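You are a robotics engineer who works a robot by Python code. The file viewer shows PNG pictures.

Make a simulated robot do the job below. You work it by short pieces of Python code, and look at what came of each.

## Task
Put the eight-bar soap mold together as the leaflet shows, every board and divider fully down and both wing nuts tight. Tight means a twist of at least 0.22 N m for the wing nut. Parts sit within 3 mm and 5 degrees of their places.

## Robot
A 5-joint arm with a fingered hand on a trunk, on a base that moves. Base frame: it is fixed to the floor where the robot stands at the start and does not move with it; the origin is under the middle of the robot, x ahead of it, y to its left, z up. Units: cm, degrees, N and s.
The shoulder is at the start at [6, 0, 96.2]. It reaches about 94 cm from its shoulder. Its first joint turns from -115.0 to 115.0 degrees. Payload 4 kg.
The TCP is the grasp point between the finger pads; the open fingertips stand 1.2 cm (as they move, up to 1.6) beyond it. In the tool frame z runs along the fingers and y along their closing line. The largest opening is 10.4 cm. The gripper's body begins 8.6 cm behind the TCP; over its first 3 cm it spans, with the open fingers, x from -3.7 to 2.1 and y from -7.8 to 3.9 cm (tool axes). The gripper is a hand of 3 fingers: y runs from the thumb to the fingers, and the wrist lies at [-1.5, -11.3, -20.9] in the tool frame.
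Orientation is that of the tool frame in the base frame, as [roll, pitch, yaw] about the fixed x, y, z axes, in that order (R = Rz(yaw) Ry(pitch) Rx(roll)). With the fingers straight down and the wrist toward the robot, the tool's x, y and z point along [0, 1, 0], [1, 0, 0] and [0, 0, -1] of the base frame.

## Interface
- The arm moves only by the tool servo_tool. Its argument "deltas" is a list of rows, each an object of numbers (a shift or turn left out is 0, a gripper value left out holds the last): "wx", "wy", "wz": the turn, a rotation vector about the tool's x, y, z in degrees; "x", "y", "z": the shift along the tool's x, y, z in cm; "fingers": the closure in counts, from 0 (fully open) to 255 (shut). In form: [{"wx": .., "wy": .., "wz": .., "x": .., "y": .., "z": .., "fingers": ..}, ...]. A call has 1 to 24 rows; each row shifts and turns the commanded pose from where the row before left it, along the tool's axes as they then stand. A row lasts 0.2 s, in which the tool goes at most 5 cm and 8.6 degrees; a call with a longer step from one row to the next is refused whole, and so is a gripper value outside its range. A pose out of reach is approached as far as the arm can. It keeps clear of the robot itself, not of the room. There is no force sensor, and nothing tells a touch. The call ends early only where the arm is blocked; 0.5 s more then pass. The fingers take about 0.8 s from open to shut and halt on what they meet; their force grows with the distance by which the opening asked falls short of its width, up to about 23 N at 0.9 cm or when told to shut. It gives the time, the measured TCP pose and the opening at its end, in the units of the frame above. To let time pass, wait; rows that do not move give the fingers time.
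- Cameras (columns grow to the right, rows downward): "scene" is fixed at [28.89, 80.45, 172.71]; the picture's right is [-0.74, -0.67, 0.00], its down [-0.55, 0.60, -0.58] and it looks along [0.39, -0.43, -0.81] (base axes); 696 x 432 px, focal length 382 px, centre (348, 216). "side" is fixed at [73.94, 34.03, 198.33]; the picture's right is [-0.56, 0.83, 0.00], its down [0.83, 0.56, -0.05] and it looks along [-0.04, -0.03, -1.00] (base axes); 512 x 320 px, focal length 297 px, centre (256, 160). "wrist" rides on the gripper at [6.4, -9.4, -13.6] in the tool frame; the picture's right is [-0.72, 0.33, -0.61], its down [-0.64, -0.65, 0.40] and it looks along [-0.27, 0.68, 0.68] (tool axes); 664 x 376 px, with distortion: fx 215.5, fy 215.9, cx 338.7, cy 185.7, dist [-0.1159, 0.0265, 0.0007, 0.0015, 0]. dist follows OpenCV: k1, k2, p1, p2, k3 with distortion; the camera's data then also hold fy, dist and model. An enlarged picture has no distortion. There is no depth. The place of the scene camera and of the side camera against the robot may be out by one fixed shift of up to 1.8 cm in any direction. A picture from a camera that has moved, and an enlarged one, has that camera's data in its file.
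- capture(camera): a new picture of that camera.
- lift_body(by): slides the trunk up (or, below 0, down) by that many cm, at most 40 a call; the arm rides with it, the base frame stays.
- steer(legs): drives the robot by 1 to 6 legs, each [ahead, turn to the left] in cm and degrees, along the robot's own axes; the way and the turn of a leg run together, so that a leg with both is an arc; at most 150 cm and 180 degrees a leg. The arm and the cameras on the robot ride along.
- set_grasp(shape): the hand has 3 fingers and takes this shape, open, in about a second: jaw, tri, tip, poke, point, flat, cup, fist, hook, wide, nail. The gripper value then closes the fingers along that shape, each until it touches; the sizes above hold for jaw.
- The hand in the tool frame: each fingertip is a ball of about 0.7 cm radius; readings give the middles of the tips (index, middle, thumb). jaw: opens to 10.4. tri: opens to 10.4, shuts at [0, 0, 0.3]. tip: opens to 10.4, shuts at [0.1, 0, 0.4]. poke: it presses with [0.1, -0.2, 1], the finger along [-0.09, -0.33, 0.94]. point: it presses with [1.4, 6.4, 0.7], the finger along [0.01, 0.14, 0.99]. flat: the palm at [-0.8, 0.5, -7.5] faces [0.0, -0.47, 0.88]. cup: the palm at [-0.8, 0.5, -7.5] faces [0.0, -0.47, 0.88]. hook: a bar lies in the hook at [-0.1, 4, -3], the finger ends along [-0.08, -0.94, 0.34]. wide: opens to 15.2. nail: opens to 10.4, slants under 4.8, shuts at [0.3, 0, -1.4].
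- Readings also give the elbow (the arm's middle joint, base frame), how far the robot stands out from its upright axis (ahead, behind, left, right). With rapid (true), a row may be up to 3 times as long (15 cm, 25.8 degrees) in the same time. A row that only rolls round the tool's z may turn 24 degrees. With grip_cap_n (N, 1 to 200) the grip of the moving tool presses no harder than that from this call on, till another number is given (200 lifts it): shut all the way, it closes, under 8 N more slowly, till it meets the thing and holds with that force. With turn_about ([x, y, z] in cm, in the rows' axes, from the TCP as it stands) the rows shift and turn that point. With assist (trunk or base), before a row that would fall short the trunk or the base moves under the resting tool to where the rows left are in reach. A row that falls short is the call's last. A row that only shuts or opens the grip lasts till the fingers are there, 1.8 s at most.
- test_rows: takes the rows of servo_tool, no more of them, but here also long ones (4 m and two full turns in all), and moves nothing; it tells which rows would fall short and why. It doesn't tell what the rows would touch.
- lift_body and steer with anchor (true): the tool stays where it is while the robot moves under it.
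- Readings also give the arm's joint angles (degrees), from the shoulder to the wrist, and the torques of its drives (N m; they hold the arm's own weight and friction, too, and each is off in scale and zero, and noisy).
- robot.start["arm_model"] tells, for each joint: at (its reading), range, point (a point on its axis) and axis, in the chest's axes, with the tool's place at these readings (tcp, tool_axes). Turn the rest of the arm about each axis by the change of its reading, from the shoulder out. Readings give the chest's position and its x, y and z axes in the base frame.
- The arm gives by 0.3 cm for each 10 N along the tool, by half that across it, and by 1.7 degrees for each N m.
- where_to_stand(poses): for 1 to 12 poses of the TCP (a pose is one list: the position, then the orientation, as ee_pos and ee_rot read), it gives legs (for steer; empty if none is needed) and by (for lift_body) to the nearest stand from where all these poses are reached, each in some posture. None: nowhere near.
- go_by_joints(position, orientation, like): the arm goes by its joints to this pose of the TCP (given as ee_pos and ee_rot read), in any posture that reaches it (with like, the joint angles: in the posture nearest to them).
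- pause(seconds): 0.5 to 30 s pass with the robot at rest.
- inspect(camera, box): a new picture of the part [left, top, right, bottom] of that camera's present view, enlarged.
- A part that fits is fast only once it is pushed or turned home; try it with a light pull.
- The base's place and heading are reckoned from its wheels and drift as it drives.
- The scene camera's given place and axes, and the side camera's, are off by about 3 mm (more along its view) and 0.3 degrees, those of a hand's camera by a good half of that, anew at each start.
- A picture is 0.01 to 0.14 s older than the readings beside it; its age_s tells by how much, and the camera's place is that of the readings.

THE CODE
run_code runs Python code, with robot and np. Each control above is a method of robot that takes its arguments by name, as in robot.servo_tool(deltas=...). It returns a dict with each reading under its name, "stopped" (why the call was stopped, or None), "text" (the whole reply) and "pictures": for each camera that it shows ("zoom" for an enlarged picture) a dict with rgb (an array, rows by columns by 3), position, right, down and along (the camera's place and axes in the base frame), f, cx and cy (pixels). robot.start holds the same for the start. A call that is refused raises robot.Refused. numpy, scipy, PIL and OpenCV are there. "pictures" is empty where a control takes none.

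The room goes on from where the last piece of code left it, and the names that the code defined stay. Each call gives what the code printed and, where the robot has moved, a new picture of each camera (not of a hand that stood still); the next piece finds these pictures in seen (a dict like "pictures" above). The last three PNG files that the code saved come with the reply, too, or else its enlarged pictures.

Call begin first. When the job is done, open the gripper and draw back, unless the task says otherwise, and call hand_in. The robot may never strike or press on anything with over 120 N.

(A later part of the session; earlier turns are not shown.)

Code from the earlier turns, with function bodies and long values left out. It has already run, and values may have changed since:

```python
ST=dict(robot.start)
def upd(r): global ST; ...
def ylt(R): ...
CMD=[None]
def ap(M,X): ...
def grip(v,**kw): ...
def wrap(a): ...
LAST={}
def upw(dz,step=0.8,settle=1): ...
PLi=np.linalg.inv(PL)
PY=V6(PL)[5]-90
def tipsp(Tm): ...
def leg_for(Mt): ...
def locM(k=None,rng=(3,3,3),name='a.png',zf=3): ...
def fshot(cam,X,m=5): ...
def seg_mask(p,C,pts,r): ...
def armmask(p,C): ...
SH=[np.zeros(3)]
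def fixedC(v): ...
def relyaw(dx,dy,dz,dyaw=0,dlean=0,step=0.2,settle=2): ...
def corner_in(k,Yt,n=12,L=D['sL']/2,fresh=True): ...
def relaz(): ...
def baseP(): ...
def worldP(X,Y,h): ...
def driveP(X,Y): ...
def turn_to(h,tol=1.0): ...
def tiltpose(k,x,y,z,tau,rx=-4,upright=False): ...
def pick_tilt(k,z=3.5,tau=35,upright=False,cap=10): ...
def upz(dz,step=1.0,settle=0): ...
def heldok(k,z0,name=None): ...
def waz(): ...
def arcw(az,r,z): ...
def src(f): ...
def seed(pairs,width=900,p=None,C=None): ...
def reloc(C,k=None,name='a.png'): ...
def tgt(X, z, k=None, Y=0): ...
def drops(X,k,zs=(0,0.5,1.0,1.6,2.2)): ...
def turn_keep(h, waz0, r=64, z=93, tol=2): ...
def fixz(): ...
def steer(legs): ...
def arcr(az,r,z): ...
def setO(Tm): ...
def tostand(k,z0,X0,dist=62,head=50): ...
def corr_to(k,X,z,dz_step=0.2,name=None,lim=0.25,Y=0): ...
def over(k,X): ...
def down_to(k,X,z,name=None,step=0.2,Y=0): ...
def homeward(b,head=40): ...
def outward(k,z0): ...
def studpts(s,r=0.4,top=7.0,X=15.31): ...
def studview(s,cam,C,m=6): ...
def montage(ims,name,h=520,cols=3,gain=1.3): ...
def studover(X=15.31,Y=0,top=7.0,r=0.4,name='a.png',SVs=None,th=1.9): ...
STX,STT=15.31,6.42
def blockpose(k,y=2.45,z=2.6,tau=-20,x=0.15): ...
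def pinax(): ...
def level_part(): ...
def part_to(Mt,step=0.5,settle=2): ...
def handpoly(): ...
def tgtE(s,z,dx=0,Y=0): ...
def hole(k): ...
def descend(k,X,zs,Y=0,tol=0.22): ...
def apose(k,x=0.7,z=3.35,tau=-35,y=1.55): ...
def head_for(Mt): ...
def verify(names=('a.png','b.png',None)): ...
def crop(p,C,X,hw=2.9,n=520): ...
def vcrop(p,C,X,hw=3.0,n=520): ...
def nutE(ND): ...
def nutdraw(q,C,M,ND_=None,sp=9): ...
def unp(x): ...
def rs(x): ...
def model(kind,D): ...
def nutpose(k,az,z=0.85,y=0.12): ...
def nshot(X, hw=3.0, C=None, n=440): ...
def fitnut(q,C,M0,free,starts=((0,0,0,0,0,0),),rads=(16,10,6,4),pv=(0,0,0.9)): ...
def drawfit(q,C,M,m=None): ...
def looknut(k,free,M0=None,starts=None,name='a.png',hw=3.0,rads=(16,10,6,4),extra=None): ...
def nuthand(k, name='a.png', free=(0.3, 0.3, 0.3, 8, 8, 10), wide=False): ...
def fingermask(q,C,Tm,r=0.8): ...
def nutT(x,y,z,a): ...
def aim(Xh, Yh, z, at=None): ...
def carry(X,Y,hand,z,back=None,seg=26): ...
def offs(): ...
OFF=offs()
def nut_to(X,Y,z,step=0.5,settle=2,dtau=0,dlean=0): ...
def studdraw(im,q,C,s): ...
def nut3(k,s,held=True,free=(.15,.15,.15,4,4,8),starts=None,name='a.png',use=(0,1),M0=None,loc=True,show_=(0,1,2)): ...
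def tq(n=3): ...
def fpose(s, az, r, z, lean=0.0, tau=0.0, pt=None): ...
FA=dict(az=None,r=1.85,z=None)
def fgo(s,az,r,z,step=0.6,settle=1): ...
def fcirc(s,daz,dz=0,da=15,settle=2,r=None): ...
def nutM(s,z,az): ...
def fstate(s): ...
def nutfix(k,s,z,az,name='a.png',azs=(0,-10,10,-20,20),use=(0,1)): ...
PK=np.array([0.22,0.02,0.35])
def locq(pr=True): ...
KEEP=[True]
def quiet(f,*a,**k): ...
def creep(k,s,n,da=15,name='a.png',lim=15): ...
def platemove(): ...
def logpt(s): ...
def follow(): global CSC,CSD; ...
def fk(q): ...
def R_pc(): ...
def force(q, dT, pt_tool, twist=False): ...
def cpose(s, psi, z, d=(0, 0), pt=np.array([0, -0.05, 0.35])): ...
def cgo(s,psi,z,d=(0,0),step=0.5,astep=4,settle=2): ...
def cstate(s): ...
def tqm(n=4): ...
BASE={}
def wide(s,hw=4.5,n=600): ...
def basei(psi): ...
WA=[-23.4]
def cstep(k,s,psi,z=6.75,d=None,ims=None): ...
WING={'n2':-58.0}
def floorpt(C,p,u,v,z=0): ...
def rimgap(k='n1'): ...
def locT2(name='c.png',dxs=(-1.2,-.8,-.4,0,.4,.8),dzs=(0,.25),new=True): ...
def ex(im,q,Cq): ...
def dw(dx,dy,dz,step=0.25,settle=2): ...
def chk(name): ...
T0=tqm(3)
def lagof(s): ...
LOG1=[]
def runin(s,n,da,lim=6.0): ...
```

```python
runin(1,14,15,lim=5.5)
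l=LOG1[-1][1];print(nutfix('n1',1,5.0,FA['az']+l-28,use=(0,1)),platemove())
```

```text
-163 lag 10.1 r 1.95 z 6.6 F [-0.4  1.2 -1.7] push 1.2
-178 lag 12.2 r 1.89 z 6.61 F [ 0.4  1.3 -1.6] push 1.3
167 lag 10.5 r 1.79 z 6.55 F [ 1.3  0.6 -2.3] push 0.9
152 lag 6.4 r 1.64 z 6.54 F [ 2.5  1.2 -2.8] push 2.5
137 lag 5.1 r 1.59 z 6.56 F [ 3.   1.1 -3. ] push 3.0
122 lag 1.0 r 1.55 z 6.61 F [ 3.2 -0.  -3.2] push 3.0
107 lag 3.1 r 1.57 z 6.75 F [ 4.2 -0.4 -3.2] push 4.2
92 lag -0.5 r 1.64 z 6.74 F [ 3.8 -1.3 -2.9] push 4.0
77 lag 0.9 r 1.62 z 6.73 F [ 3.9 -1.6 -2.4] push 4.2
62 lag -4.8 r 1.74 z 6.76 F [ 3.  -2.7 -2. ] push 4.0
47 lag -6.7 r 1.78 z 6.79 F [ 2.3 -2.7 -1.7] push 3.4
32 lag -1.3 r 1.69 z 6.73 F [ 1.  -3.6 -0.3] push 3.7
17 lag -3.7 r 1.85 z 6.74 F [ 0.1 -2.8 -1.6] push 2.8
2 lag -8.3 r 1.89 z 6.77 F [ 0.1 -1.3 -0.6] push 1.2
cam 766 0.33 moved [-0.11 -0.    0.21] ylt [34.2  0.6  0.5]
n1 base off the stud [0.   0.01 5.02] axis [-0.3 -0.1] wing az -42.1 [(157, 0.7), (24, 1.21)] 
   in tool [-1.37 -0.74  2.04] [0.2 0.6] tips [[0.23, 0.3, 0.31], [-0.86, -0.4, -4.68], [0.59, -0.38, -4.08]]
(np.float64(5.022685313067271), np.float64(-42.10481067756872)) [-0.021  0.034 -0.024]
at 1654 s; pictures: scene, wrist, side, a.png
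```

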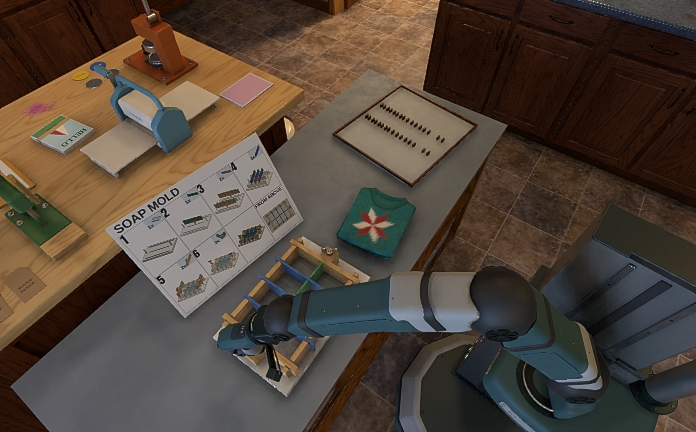

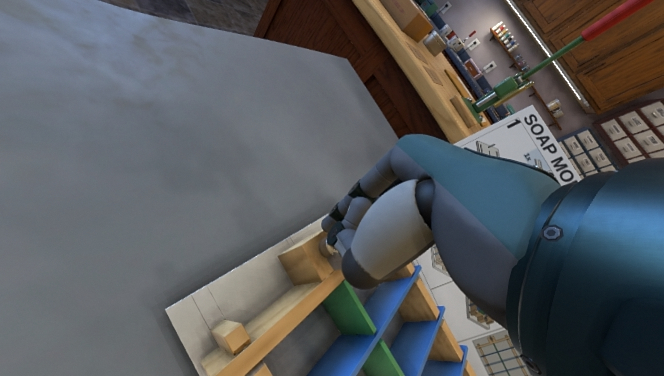

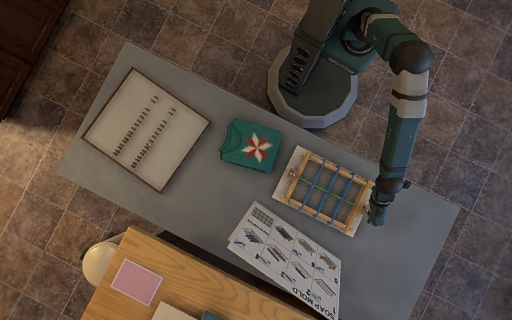

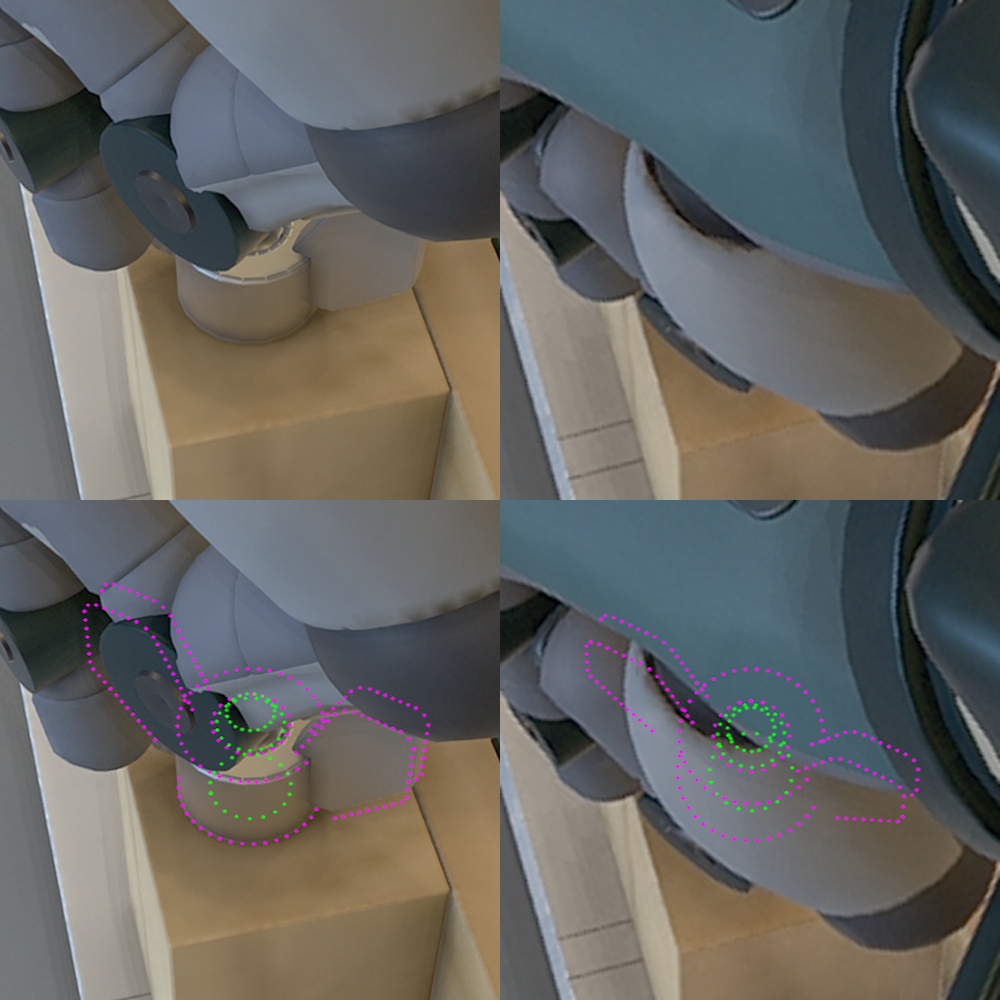

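```python
runin(1,14,15,lim=5.5)
l=LOG1[-1][1];print(nutfix('n1',1,5.0,FA['az']+l-28,use=(0,1)),platemove())
```

```text
-13 lag -2.0 r 1.92 z 6.73 F [-1.3 -1.4  0.9] push 1.8
-28 lag -3.6 r 2.0 z 6.72 F [-1.4 -2.1  0. ] push 2.5
-43 lag -1.8 r 2.1 z 6.68 F [-1.9 -1.9 -0.3] push 2.6
-58 lag -4.6 r 2.18 z 6.66 F [-2.2 -1.4 -0.1] push 2.5
-73 lag -0.9 r 2.23 z 6.63 F [-2.3 -0.1 -0. ] push 2.3
-88 lag 2.8 r 2.26 z 6.6 F [-2.4  0.1 -0.1] push 2.3
-103 lag 4.9 r 2.34 z 6.67 F [-2.3  0.4  0.6] push 2.3
-118 lag 7.6 r 2.09 z 6.61 F [-2.   1.2 -1. ] push 2.3
-133 lag 13.7 r 2.09 z 6.75 F [-3.   1.2 -0.6] push 3.0
-148 lag 15.2 r 2.01 z 6.74 F [-3.6  2.4 -1.8] push 3.9
-163 lag 18.4 r 1.92 z 6.68 F [-3.3  4.3 -3.2] push 5.2
cam 890 0.31 moved [ 0.08 -0.26  0.21] ylt [31.5  0.8  0.3]
n1 base off the stud [-0.01 -0.04  4.94] axis [-0.3  0.2] wing az -168.8 [(261, 0.81), (96, 0.37)] 
   in tool [ 2.05 -0.01  2.11] [0.1 0.5] tips [[0.19, 0.4, 0.36], [-0.86, -0.4, -4.68], [0.59, -0.38, -4.08]]
(np.float64(4.935017055188197), np.float64(-168.77626666109023)) [-0.022  0.033 -0.024]
at 1673 s; pictures: scene, wrist, side, a.png
```

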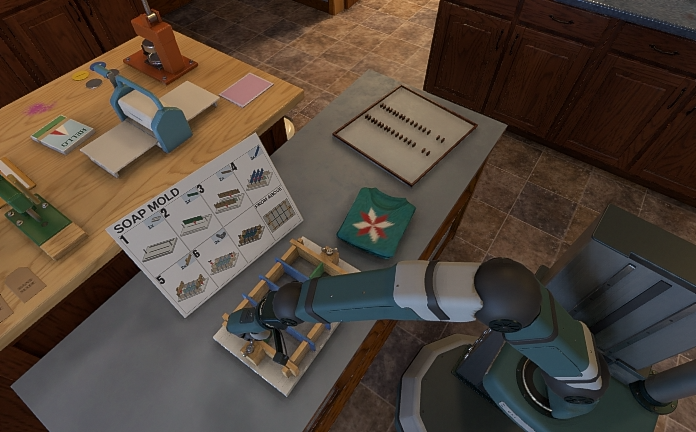

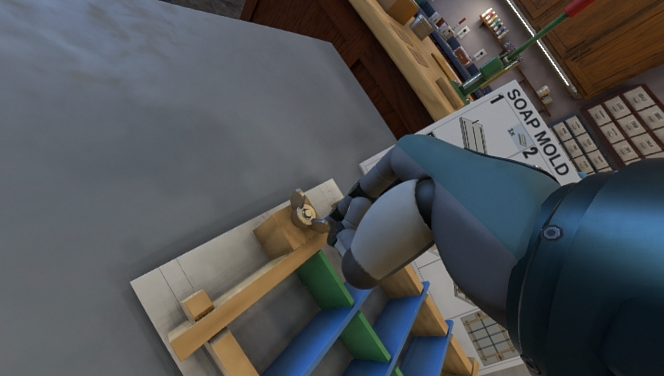

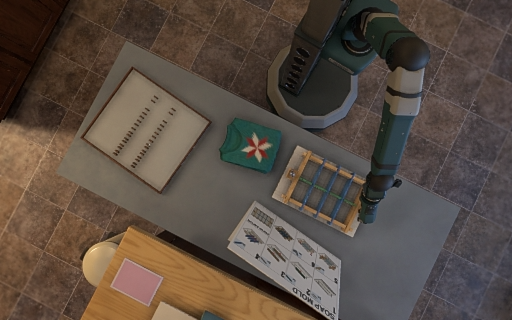

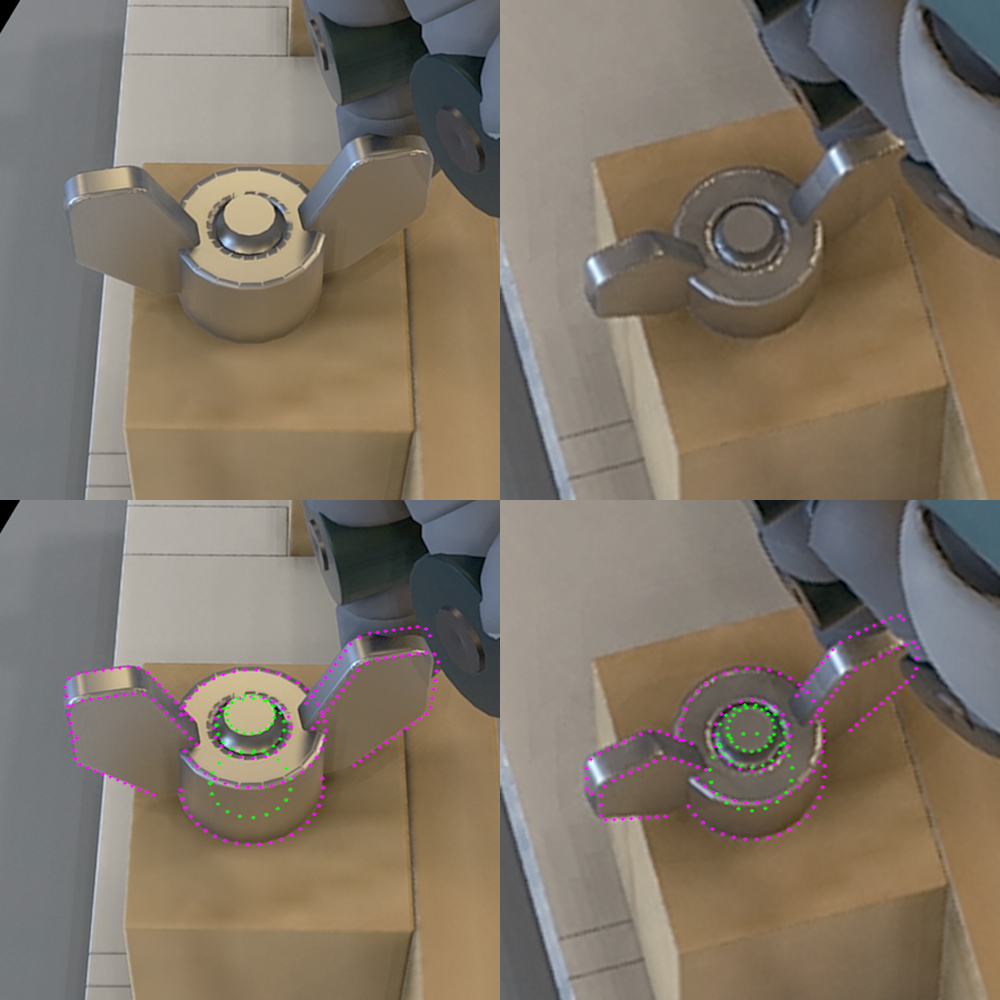

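```python
runin(1,1,14,lim=5.5)
print(nutfix('n1',1,4.95,-178,use=(0,1),name=None),platemove())
fcirc(1,40,da=10);print(nutfix('n1',1,4.95,-178,use=(0,1)))
fgo(1,FA['az'],1.85,10.0);KEEP[0]=False;upw(9);upd(robot.set_grasp(shape='tip'));grip(140,grip_cap_n=200)
A,B=fixedC(SH[0])
for u,v in [(511,0),(511,160),(511,319),(345,319),(345,300)]: print(ap(PLi,floorpt(B,seen['side'],u,v)[None])[0])
for u,v in [(0,431),(350,431),(695,431)]: print(ap(PLi,floorpt(A,seen['scene'],u,v)[None])[0])
```

```text
refit 669 0.6084155455904335
coarse 0.541 (array([-0.4, -0. ,  0. ]), np.float64(-0.5))
cam 888 0.32 -177 lag 21.8 r 2.01 z 6.6 F [-2.6  7.3 -4.9] push 7.7
refit 668 0.6444461077844311
coarse 0.544 (array([-0.4, -0. ,  0. ]), np.float64(-0.5))
cam 887 0.31 cam 668 0.64 moved [-0.02 -0.28  0.17] ylt [31.5  0.8  0.4]
n1 base off the stud [ 0.   -0.02  4.97] axis [0.1 0. ] wing az -179.1 [(272, 0.75), (110, 0.38)] 
   in tool [2.06 0.44 2.03] [0.5 0.8] tips [[0.06, 0.46, 0.39], [-0.86, -0.4, -4.68], [0.59, -0.38, -4.08]]
(np.float64(4.9703200992532715), np.float64(-179.14591526996156)) [-0.022  0.032 -0.024]
cam 877 0.31 moved [-0.11 -0.03  0.22] ylt [31.3  0.7  0.5]
n1 base off the stud [ 0.   -0.03  4.94] axis [-0.2  0.3] wing az -179.2 [(279, 0.77), (108, 0.36)] 
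   in tool [ 2.05 -0.56  2.1 ] [0.5 0.4] tips [[0.26, -0.15, 0.22], [-0.86, -0.4, -4.68], [0.5, -0.39, -4.05]]
(np.float64(4.942872594122335), np.float64(-179.22134408327568))
140 w 4.63 [[-0.05, 3.05, 0.42], [-0.86, -0.4, -4.68], [0.04, -3.21, 0.27]]
[ 75.747 176.961 -78.682]
[120.207  77.186 -78.682]
[162.257 -17.182 -78.681]
[ 65.778 -64.884 -78.681]
[ 60.579 -53.978 -78.681]
[ 85.773 -90.622 -78.681]
[  8.076  23.154 -78.682]
[-68.95  135.948 -78.682]
at 1682 s; pictures: scene, wrist, side, a.png
```

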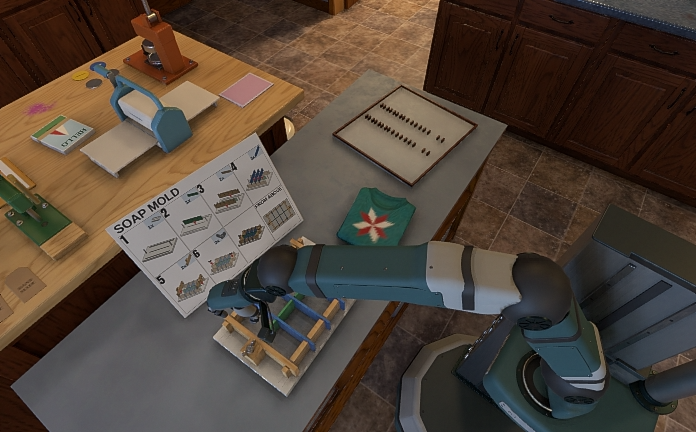

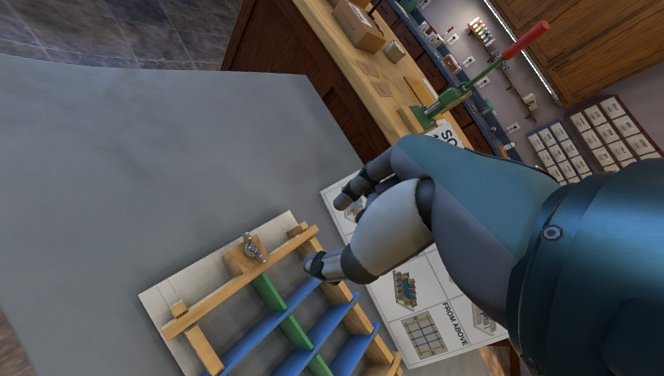

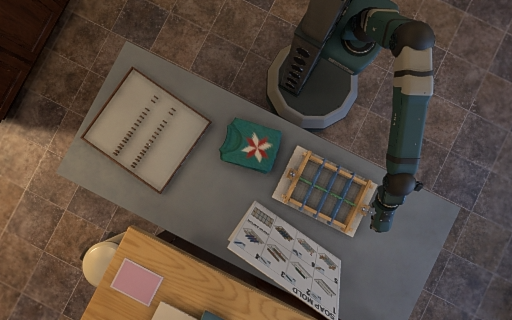

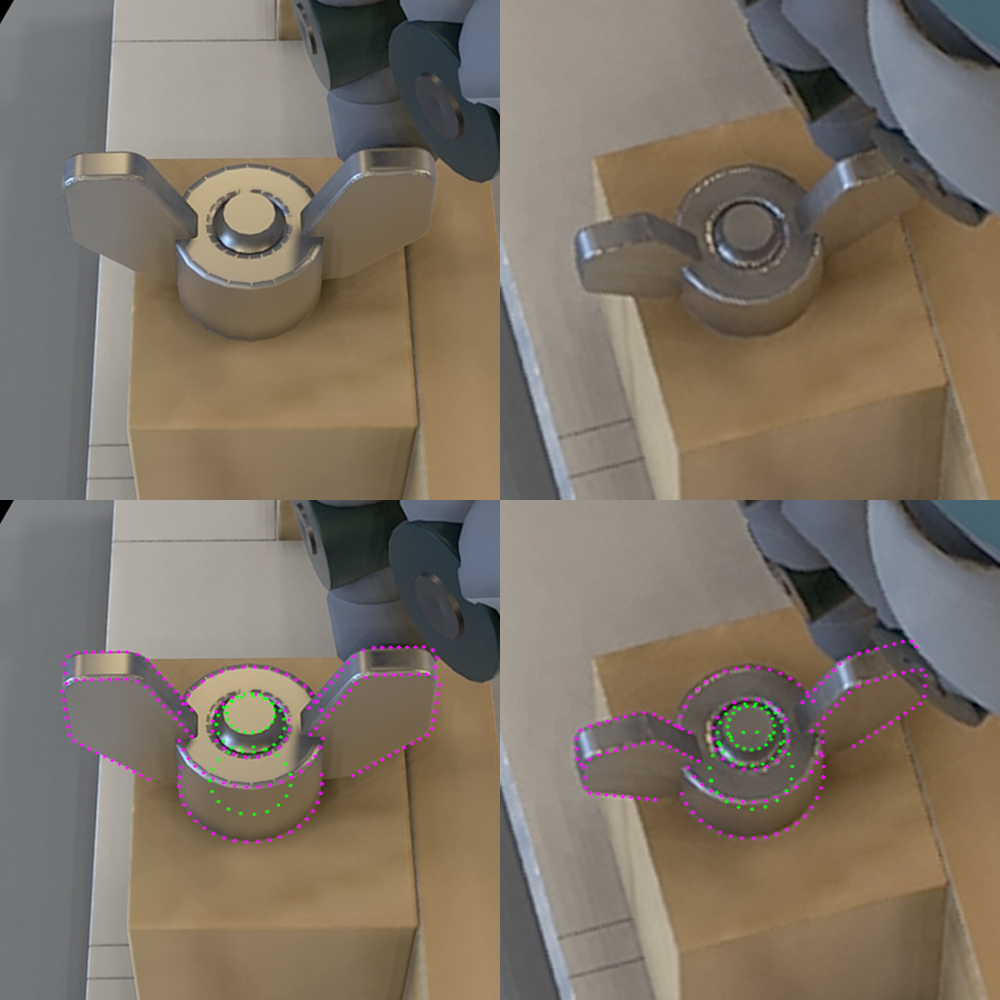

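```python
WING['n1']=-179.2
arcr(-70,55,98);locM(None,name=None);print(baseP())
driveP(30,61);arcr(-105,55,98);locM(None,name='a.png');print(baseP())
```

```text
coarse 0.552 (array([-0. , -0.3,  0. ]), np.float64(0.5))
coarse 0.556 (array([-0. ,  0.2,  0. ]), np.float64(0.0))
cam 1002 0.28 tool [60.603 60.087 98.04 ] [20.199  0.773  0.73 ] was [60.677 60.172 98.05 ] [20.391  0.    -0.001] base [ 9.698 33.685 91.77 ]
[-20.232  58.557  91.77 ]
base [  0.453  84.212 101.056] wanted [ 0.919 83.205  0.   ]
plate frame [ 31.058  61.334 101.056]
coarse 0.612 (array([0.6, 0.3, 0. ]), np.float64(0.5))
coarse 0.639 (array([-0., -0.,  0.]), np.float64(0.0))
cam 382 0.21 tool [53.763 85.642 97.516] [-6.181  0.406  0.616] was [54.172 86.318 97.54 ] [-5.515  0.    -0.001] base [  0.007  84.177 100.398]
[ 31.08   61.78  100.398]
at 1691 s; pictures: scene, wrist, side, a.png
```

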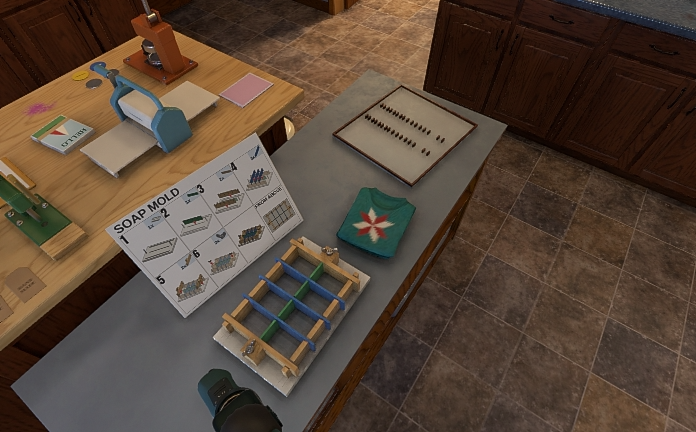

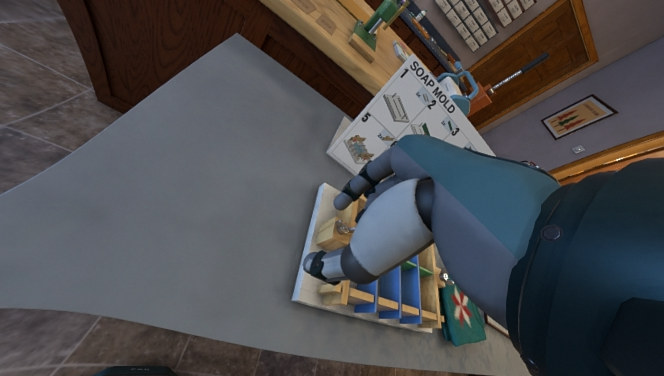

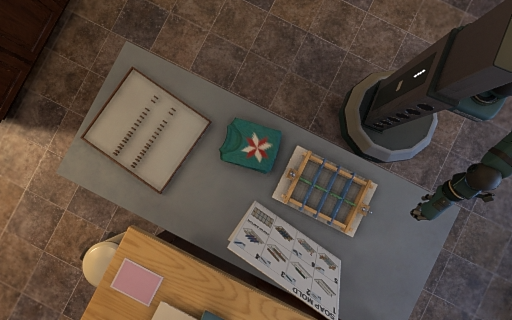

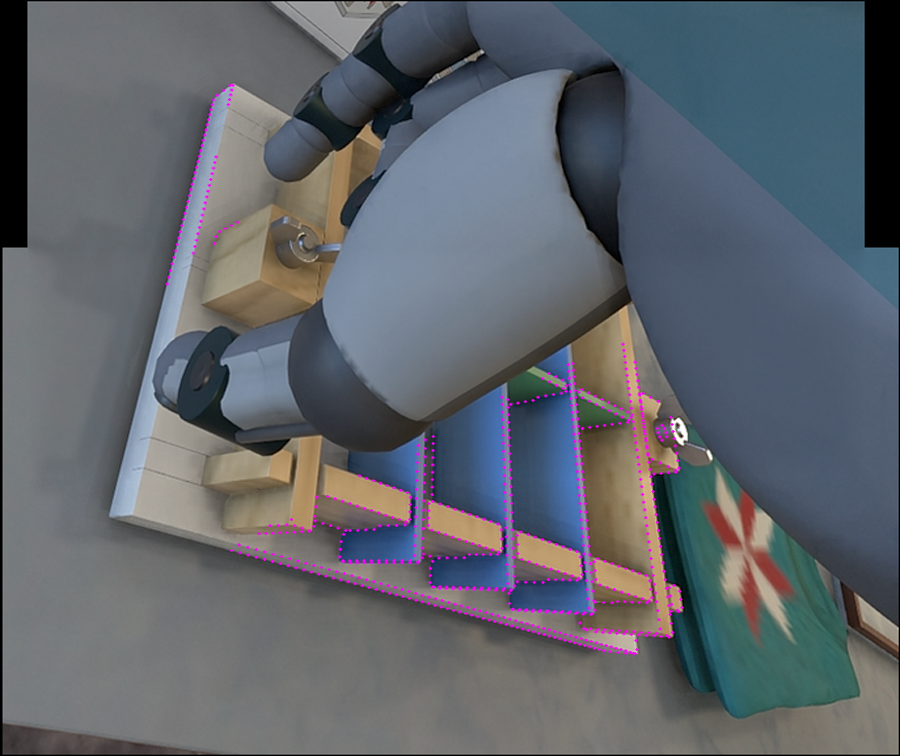

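```python
driveP(64,62);driveP(94,36);print(ST['stopped'])
driveP(92,0);print(ST['stopped'],relaz())
```

```text
base [ -4.481 117.294  97.83 ] wanted [ -4.376 116.805   0.   ]
plate frame [64.499 62.043 97.83 ]
base [ 17.498 150.562  56.959] wanted [ 17.619 149.854   0.   ]
plate frame [94.719 36.03  56.959]
None
base [ 53.641 152.526   2.885] wanted [ 53.583 152.425   0.   ]
plate frame [92.093 -0.071  2.885]
None -105.02291626562067
at 1705 s; pictures: scene, wrist, side
```

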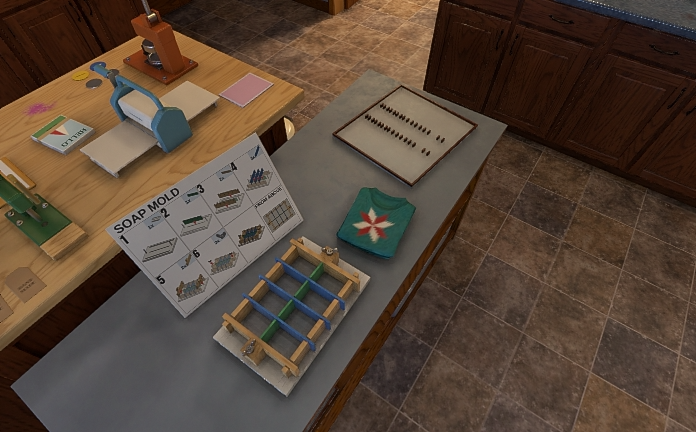

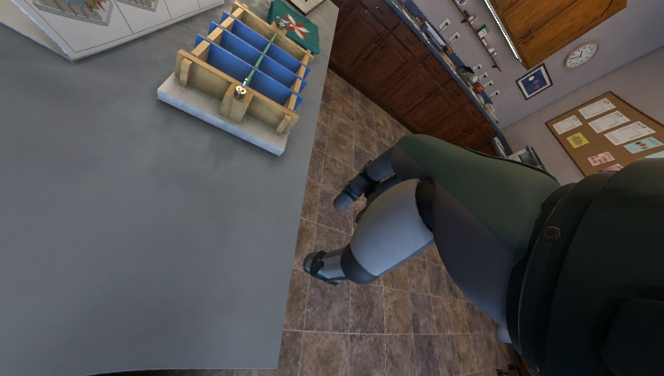

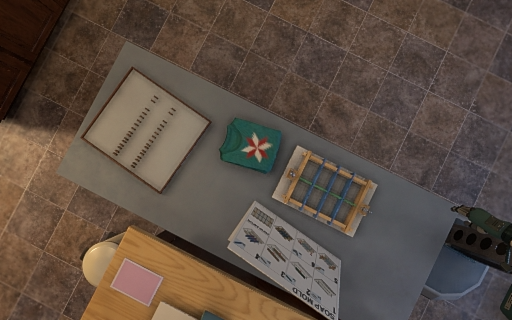

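```python
locM(None,rng=(5,5,4),name='a.png');print(baseP())
```

```text
coarse 0.561 (array([-1.7,  0.7,  0. ]), np.float64(-1.0))
coarse 0.554 (array([ 0.2, -0.2,  0. ]), np.float64(0.5))
cam 680 0.22 tool [48.843 98.855 97.574] [-102.877    0.405    0.558] was [48.065 99.04  97.57 ] [-103.694    0.      -0.001] base [ 53.655 152.415   3.702]
[91.981 -0.071  3.702]
at 1705 s; pictures: a.png
```

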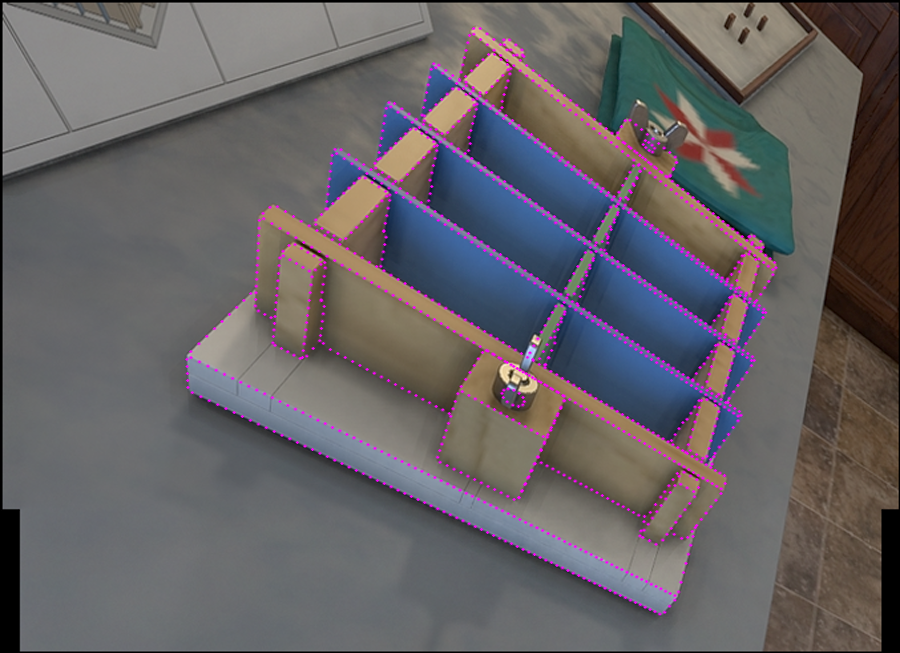

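```python
arcr(-85,55,98);steer([[0,-23]]);arcr(-62,55,98);steer([[0,-23]]);arcr(-43,62,95)
locM(None,name=None);OFF[:]=offs();print(baseP(),OFF,PY)
p,R=cpose(1,180,12.0);print(ylt(R),ylt(CMD[0][1]))
cgo(1,180,12.0,step=1.5);locq();cgo(1,180,9.4,step=0.8);locq();print(cstate(1),OFF)
print(nutfix('n1',1,4.96,-179,use=(0,)))
```

```text
coarse 0.516 (array([-1.8,  0.6,  0. ]), np.float64(-1.5))
coarse 0.552 (array([-0. ,  0.2,  0. ]), np.float64(0.0))
cam 568 0.23 tool [62.748 86.062 95.165] [-86.462   0.652   0.136] was [61.707 86.385 95.08 ] [-87.937   0.     -0.001] base [ 52.975 151.85  -42.007]
[ 91.506   0.676 -42.007] [0.    0.652 0.137] 7.269752171891071
[-64.896  -0.652  -2.642] [-68.628   0.     -0.001]
cam 679 0.25 moved [-0.13 -0.01  0.27] ylt [-82.8   0.1  -2.5]
cam 679 0.29 moved [-0.    0.07 -0.09] ylt [-82.8   0.2  -2.5]
(array([0.021, 0.077, 9.309]), np.float64(179.0023440679881), np.float64(3.1305595612227313)) [0.    0.904 0.232]
cam 678 0.31 moved [-0.  0. -0.] ylt [-82.8   0.2  -2.5]
n1 base off the stud [-0.02 -0.02  5.01] axis [-0.2  0. ] wing az -179.8 [(232, 0.84)] 
   in tool [ 0.27 -0.05  4.63] [-2.5  0.4] tips [[-0.05, 3.05, 0.42], [-0.86, -0.4, -4.68], [0.04, -3.21, 0.27]]
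(np.float64(5.007745273603334), np.float64(-179.78060534001196))
at 1717 s; pictures: scene, wrist, side, a.png
```

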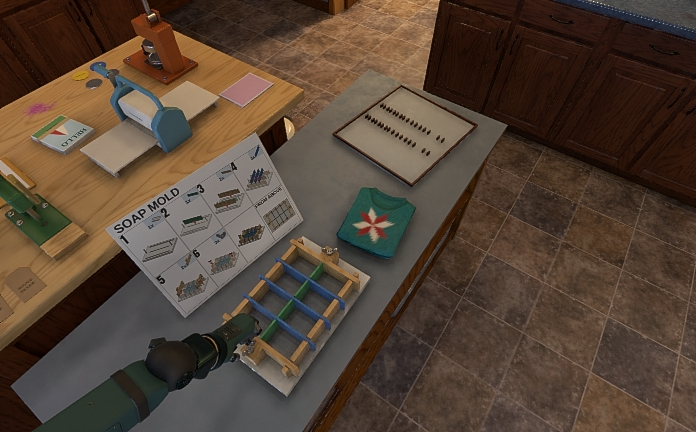

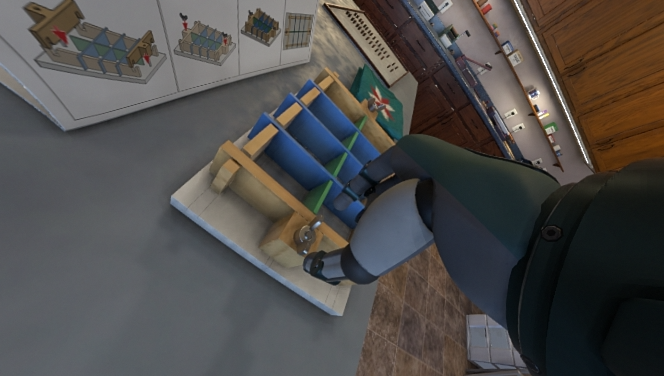

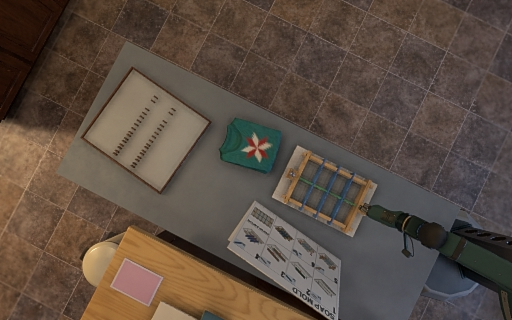

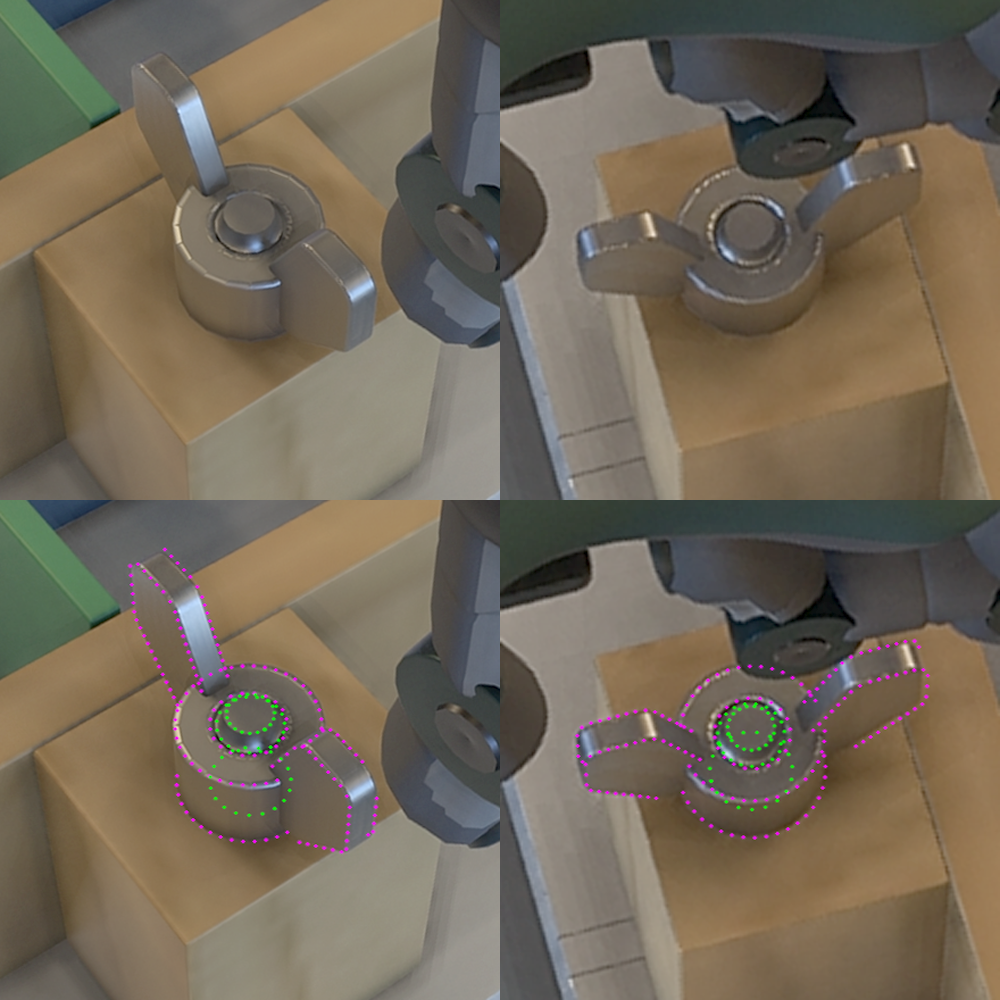

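```python
OFF[:]=offs();KEEP[0]=True;BASE_n2=dict(BASE);BASE.clear()
cgo(1,214,9.3)
for psi in (209,197,185,173,161,149):
    cgo(1,psi,9.2,step=0.3,astep=2);locq(False);m,a,r=cstate(1);BASE[psi]=(tqm(4),m-[0,0,9.2],wrap(a-psi));print(psi,np.round(BASE[psi][0],2),np.round(BASE[psi][1],2),round(BASE[psi][2],1),np.round(ylt(LAST['Tm'][:3,:3]),1))
cgo(1,209,9.2);locq();print(cstate(1))
```

```text
209 [ -0.84 -22.36 -10.96  -0.74   0.08] [ 0.02 -0.1  -0.01] -1.0 [-53.4   0.  -26.4]
197 [ -0.84 -23.02 -11.23  -0.63   0.1 ] [-0.03 -0.17 -0.01] -1.0 [-65.6   0.  -15.2]
185 [ -0.88 -23.44 -11.16  -0.65   0.06] [-0.11 -0.14  0.03] -0.7 [-77.5   0.1  -6.2]
173 [ -0.88 -23.28 -11.31  -0.63   0.05] [-0.03 -0.06  0.05] -0.6 [-89.5  -0.2   2.3]
161 [ -0.99 -22.78 -11.25  -0.67   0.06] [-0.11 -0.05  0.18] -0.2 [-101.4    0.1   11.1]
149 [ -0.97 -22.19 -11.15  -0.72   0.05] [-0.09  0.05  0.03] -0.2 [-113.6   -0.2   21.3]
cam 508 0.33 moved [-0.04 -0.01  0.08] ylt [-53.7  -0.1 -26.2]
(array([-0.018,  0.001,  9.291]), np.float64(-152.29094059956213), np.float64(3.1308092033613817))
at 1746 s; pictures: scene, wrist, side, 5413_zoom.png, 5414_zoom.png, 5415_zoom.png
```

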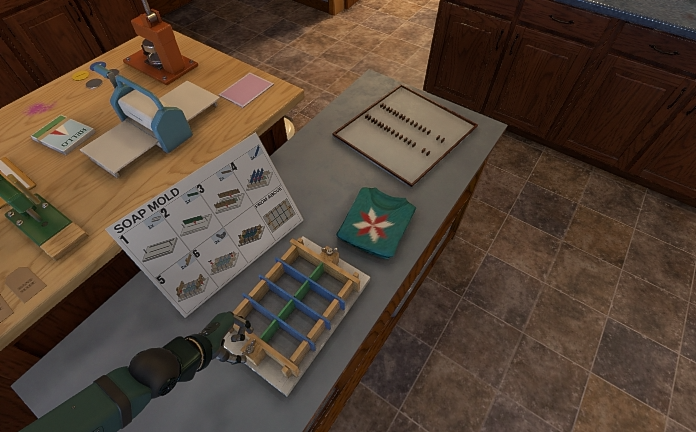

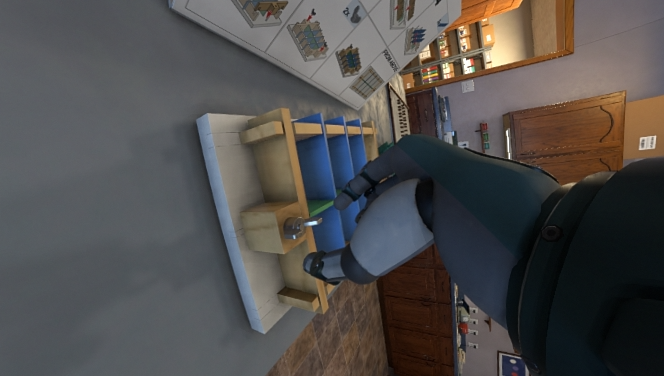

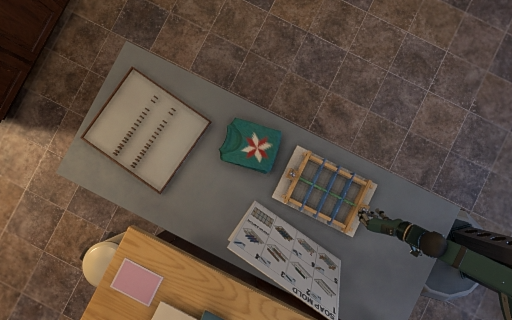

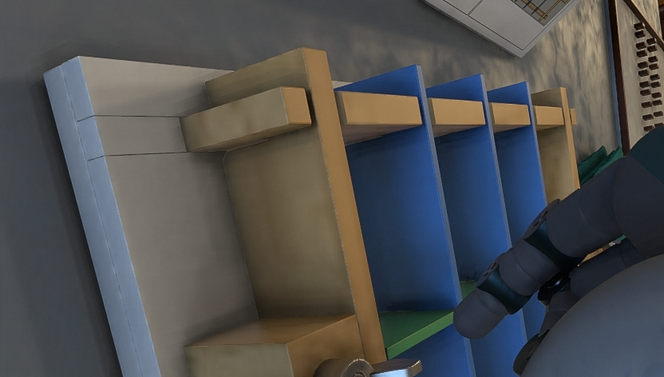

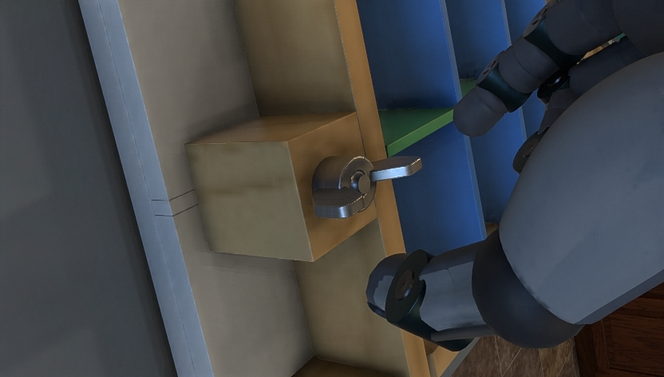

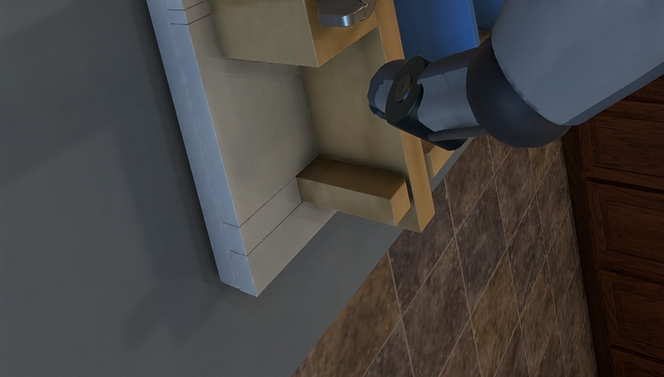

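```python
WA[0]=-179.5
cgo(1,210,6.35,d=(0.03,0.05),step=0.4);grip(160);ims=[]
cstep('n1',1,210,z=6.35,d=(0.03,0.05),ims=ims)
grip(190)
cstep('n1',1,209,z=6.35,d=(0.03,0.05),ims=ims)
cstep('n1',1,202,z=6.35,d=(0.03,0.1),ims=ims)
cstep('n1',1,195,z=6.35,d=(0.04,0.12),ims=ims)
montage(ims,'b.png',h=600,cols=2,gain=1.8);print(platemove())
```

```text
160 w 3.47 [[0.12, 2.15, 0.45], [-0.86, -0.4, -4.74], [-0.01, -2.37, 0.33]]
psi 210 pinch -150.1 r 2.68 centre [-0.02  0.15  6.29] wing -179.7 z 4.97 F [ 0.37 -0.19  0.17  0.01] res [ 0.    0.01 -0.03  0.    0.  ] [-0.05, 2.6, 0.38] [-0.1, -2.77, 0.27]
190 w 2.87 [[0.15, 1.77, 0.28], [-0.9, -0.46, -4.97], [0.0, -1.69, 0.12]]
psi 209 pinch -150.8 r 2.11 centre [-0.02  0.08  6.31] wing -178.9 z 4.99 F [-0.51  1.92  0.26 -0.05] res [ 0.    0.02 -0.07  0.    0.  ] [0.04, 2.09, 0.43] [-0.04, -2.14, 0.26]
psi 202 pinch -157.8 r 2.12 centre [-0.03 -0.01  6.29] wing 179.7 z 5.0 F [-1.28  4.25  0.46 -0.12] res [ 0.    0.01 -0.01  0.    0.  ] [0.04, 2.09, 0.43] [0.02, -2.15, 0.31]
psi 195 pinch -163.2 r 2.05 centre [ 0.01 -0.05  6.39] wing 174.1 z 5.0 F [-0.48  7.41  0.82 -0.17] res [ 0.    0.03 -0.06  0.    0.  ] [0.07, 1.98, 0.41] [-0.06, -2.12, 0.31]
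[-0.013  0.008 -0.013]
at 1761 s; pictures: scene, wrist, side, b.png
```

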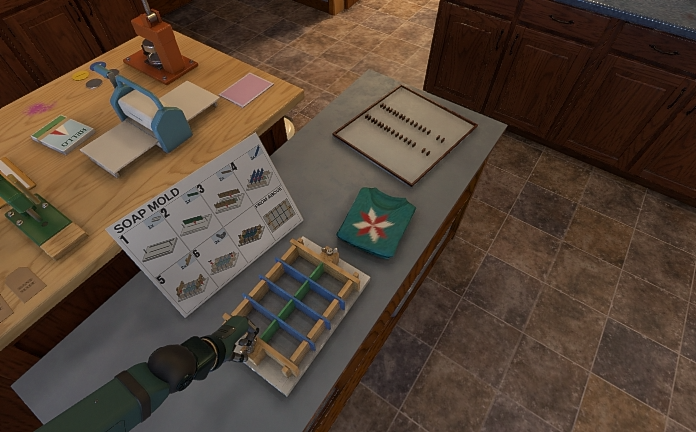

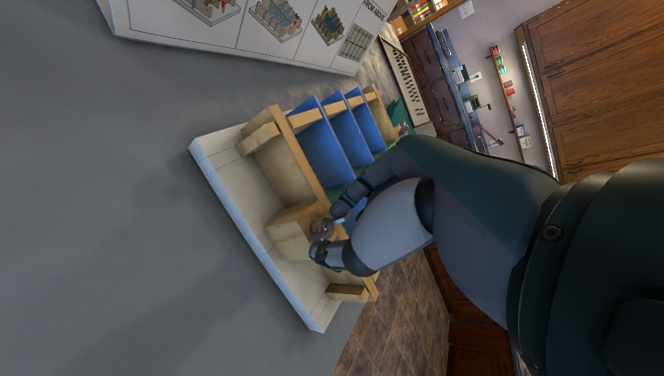

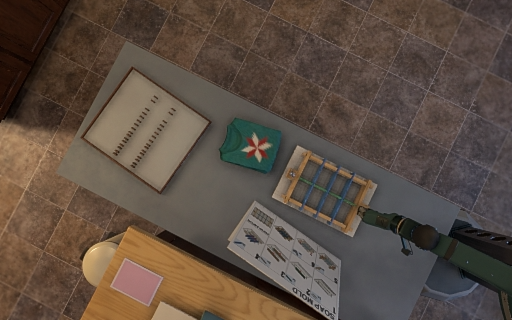

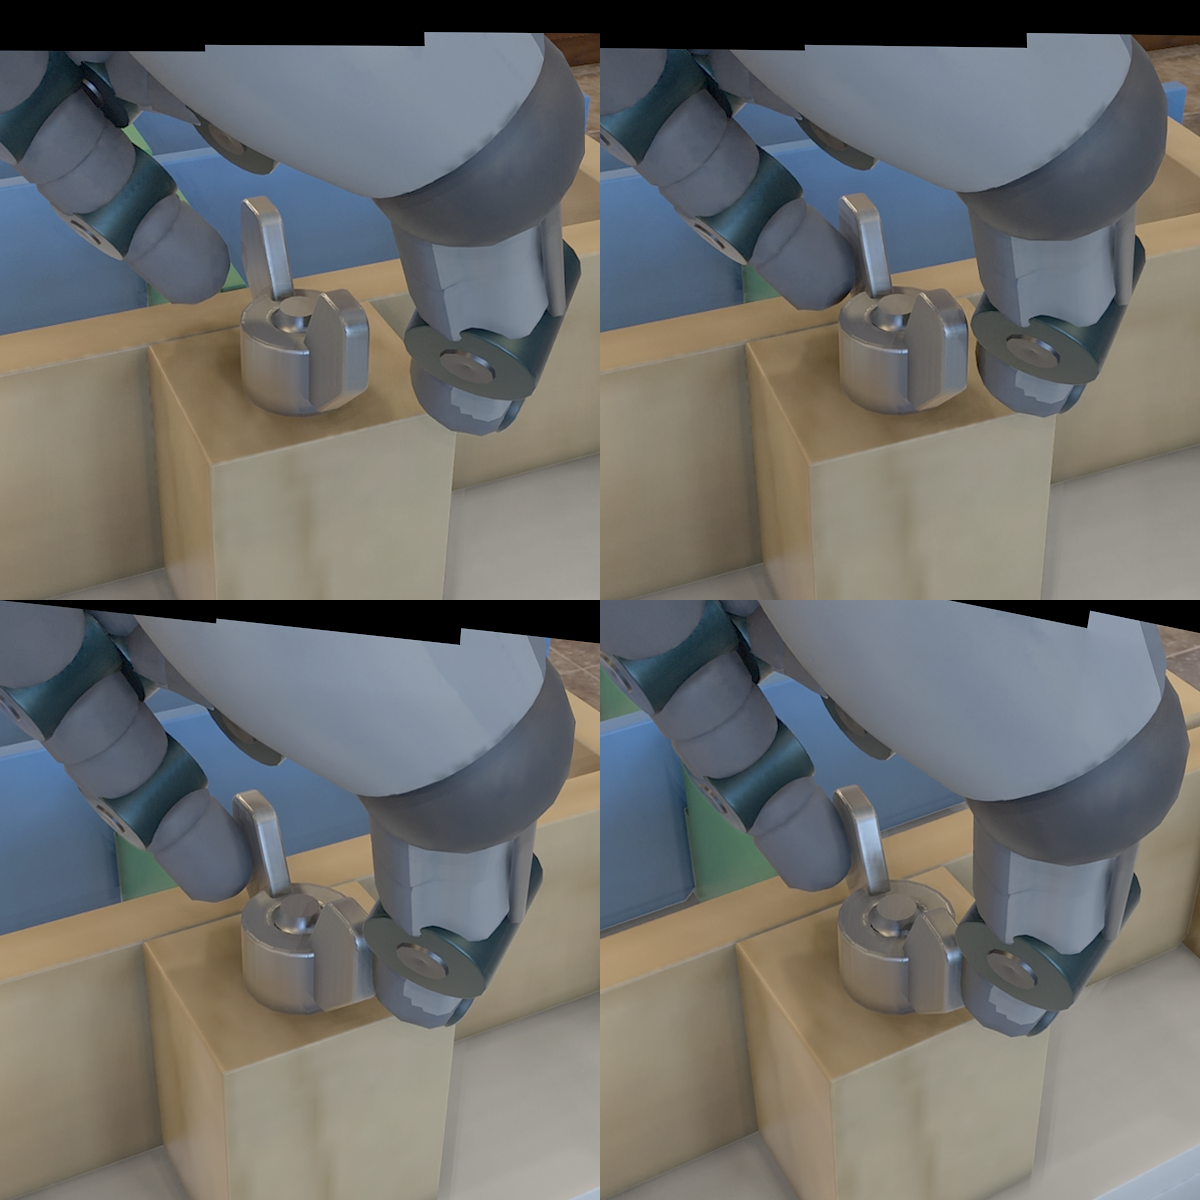

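```python
ims=[]
for psi,d in ((189,(0.06,-0.06)),(183,(0.06,-0.1)),(177,(0.04,-0.12)),(171,(0.02,-0.14))): cstep('n1',1,psi,z=6.33,d=d,ims=ims)
montage(ims,'b.png',h=600,cols=2,gain=1.8);print(platemove())
```

```text
psi 189 pinch -171.8 r 2.15 centre [-0.01 -0.27  6.33] wing 173.6 z 5.0 F [-1.11 -0.1  -2.46 -0.17] res [ 0.    0.09 -0.22  0.01  0.  ] [0.04, 2.08, 0.43] [0.12, -2.21, 0.35]
psi 183 pinch -177.0 r 2.05 centre [-0.02 -0.22  6.38] wing 166.4 z 5.0 F [ 0.33  2.35 -1.96 -0.26] res [ 0.    0.1  -0.24  0.01  0.  ] [-0.01, 1.96, 0.37] [0.01, -2.14, 0.28]
psi 177 pinch 178.2 r 2.06 centre [-0.12 -0.19  6.3 ] wing 161.5 z 5.01 F [ 0.41  5.75 -1.26 -0.31] res [ 0.    0.13 -0.29  0.02  0.  ] [0.04, 2.01, 0.51] [-0.02, -2.11, 0.32]
psi 171 pinch 172.7 r 1.99 centre [-0.13 -0.22  6.33] wing 157.5 z 4.97 F [ 0.66  3.86 -2.64 -0.34] res [ 0.    0.36 -0.86  0.05  0.  ] [0.06, 1.93, 0.39] [-0.03, -2.04, 0.35]
[-0.015  0.008 -0.011]
at 1774 s; pictures: scene, wrist, side, b.png
```

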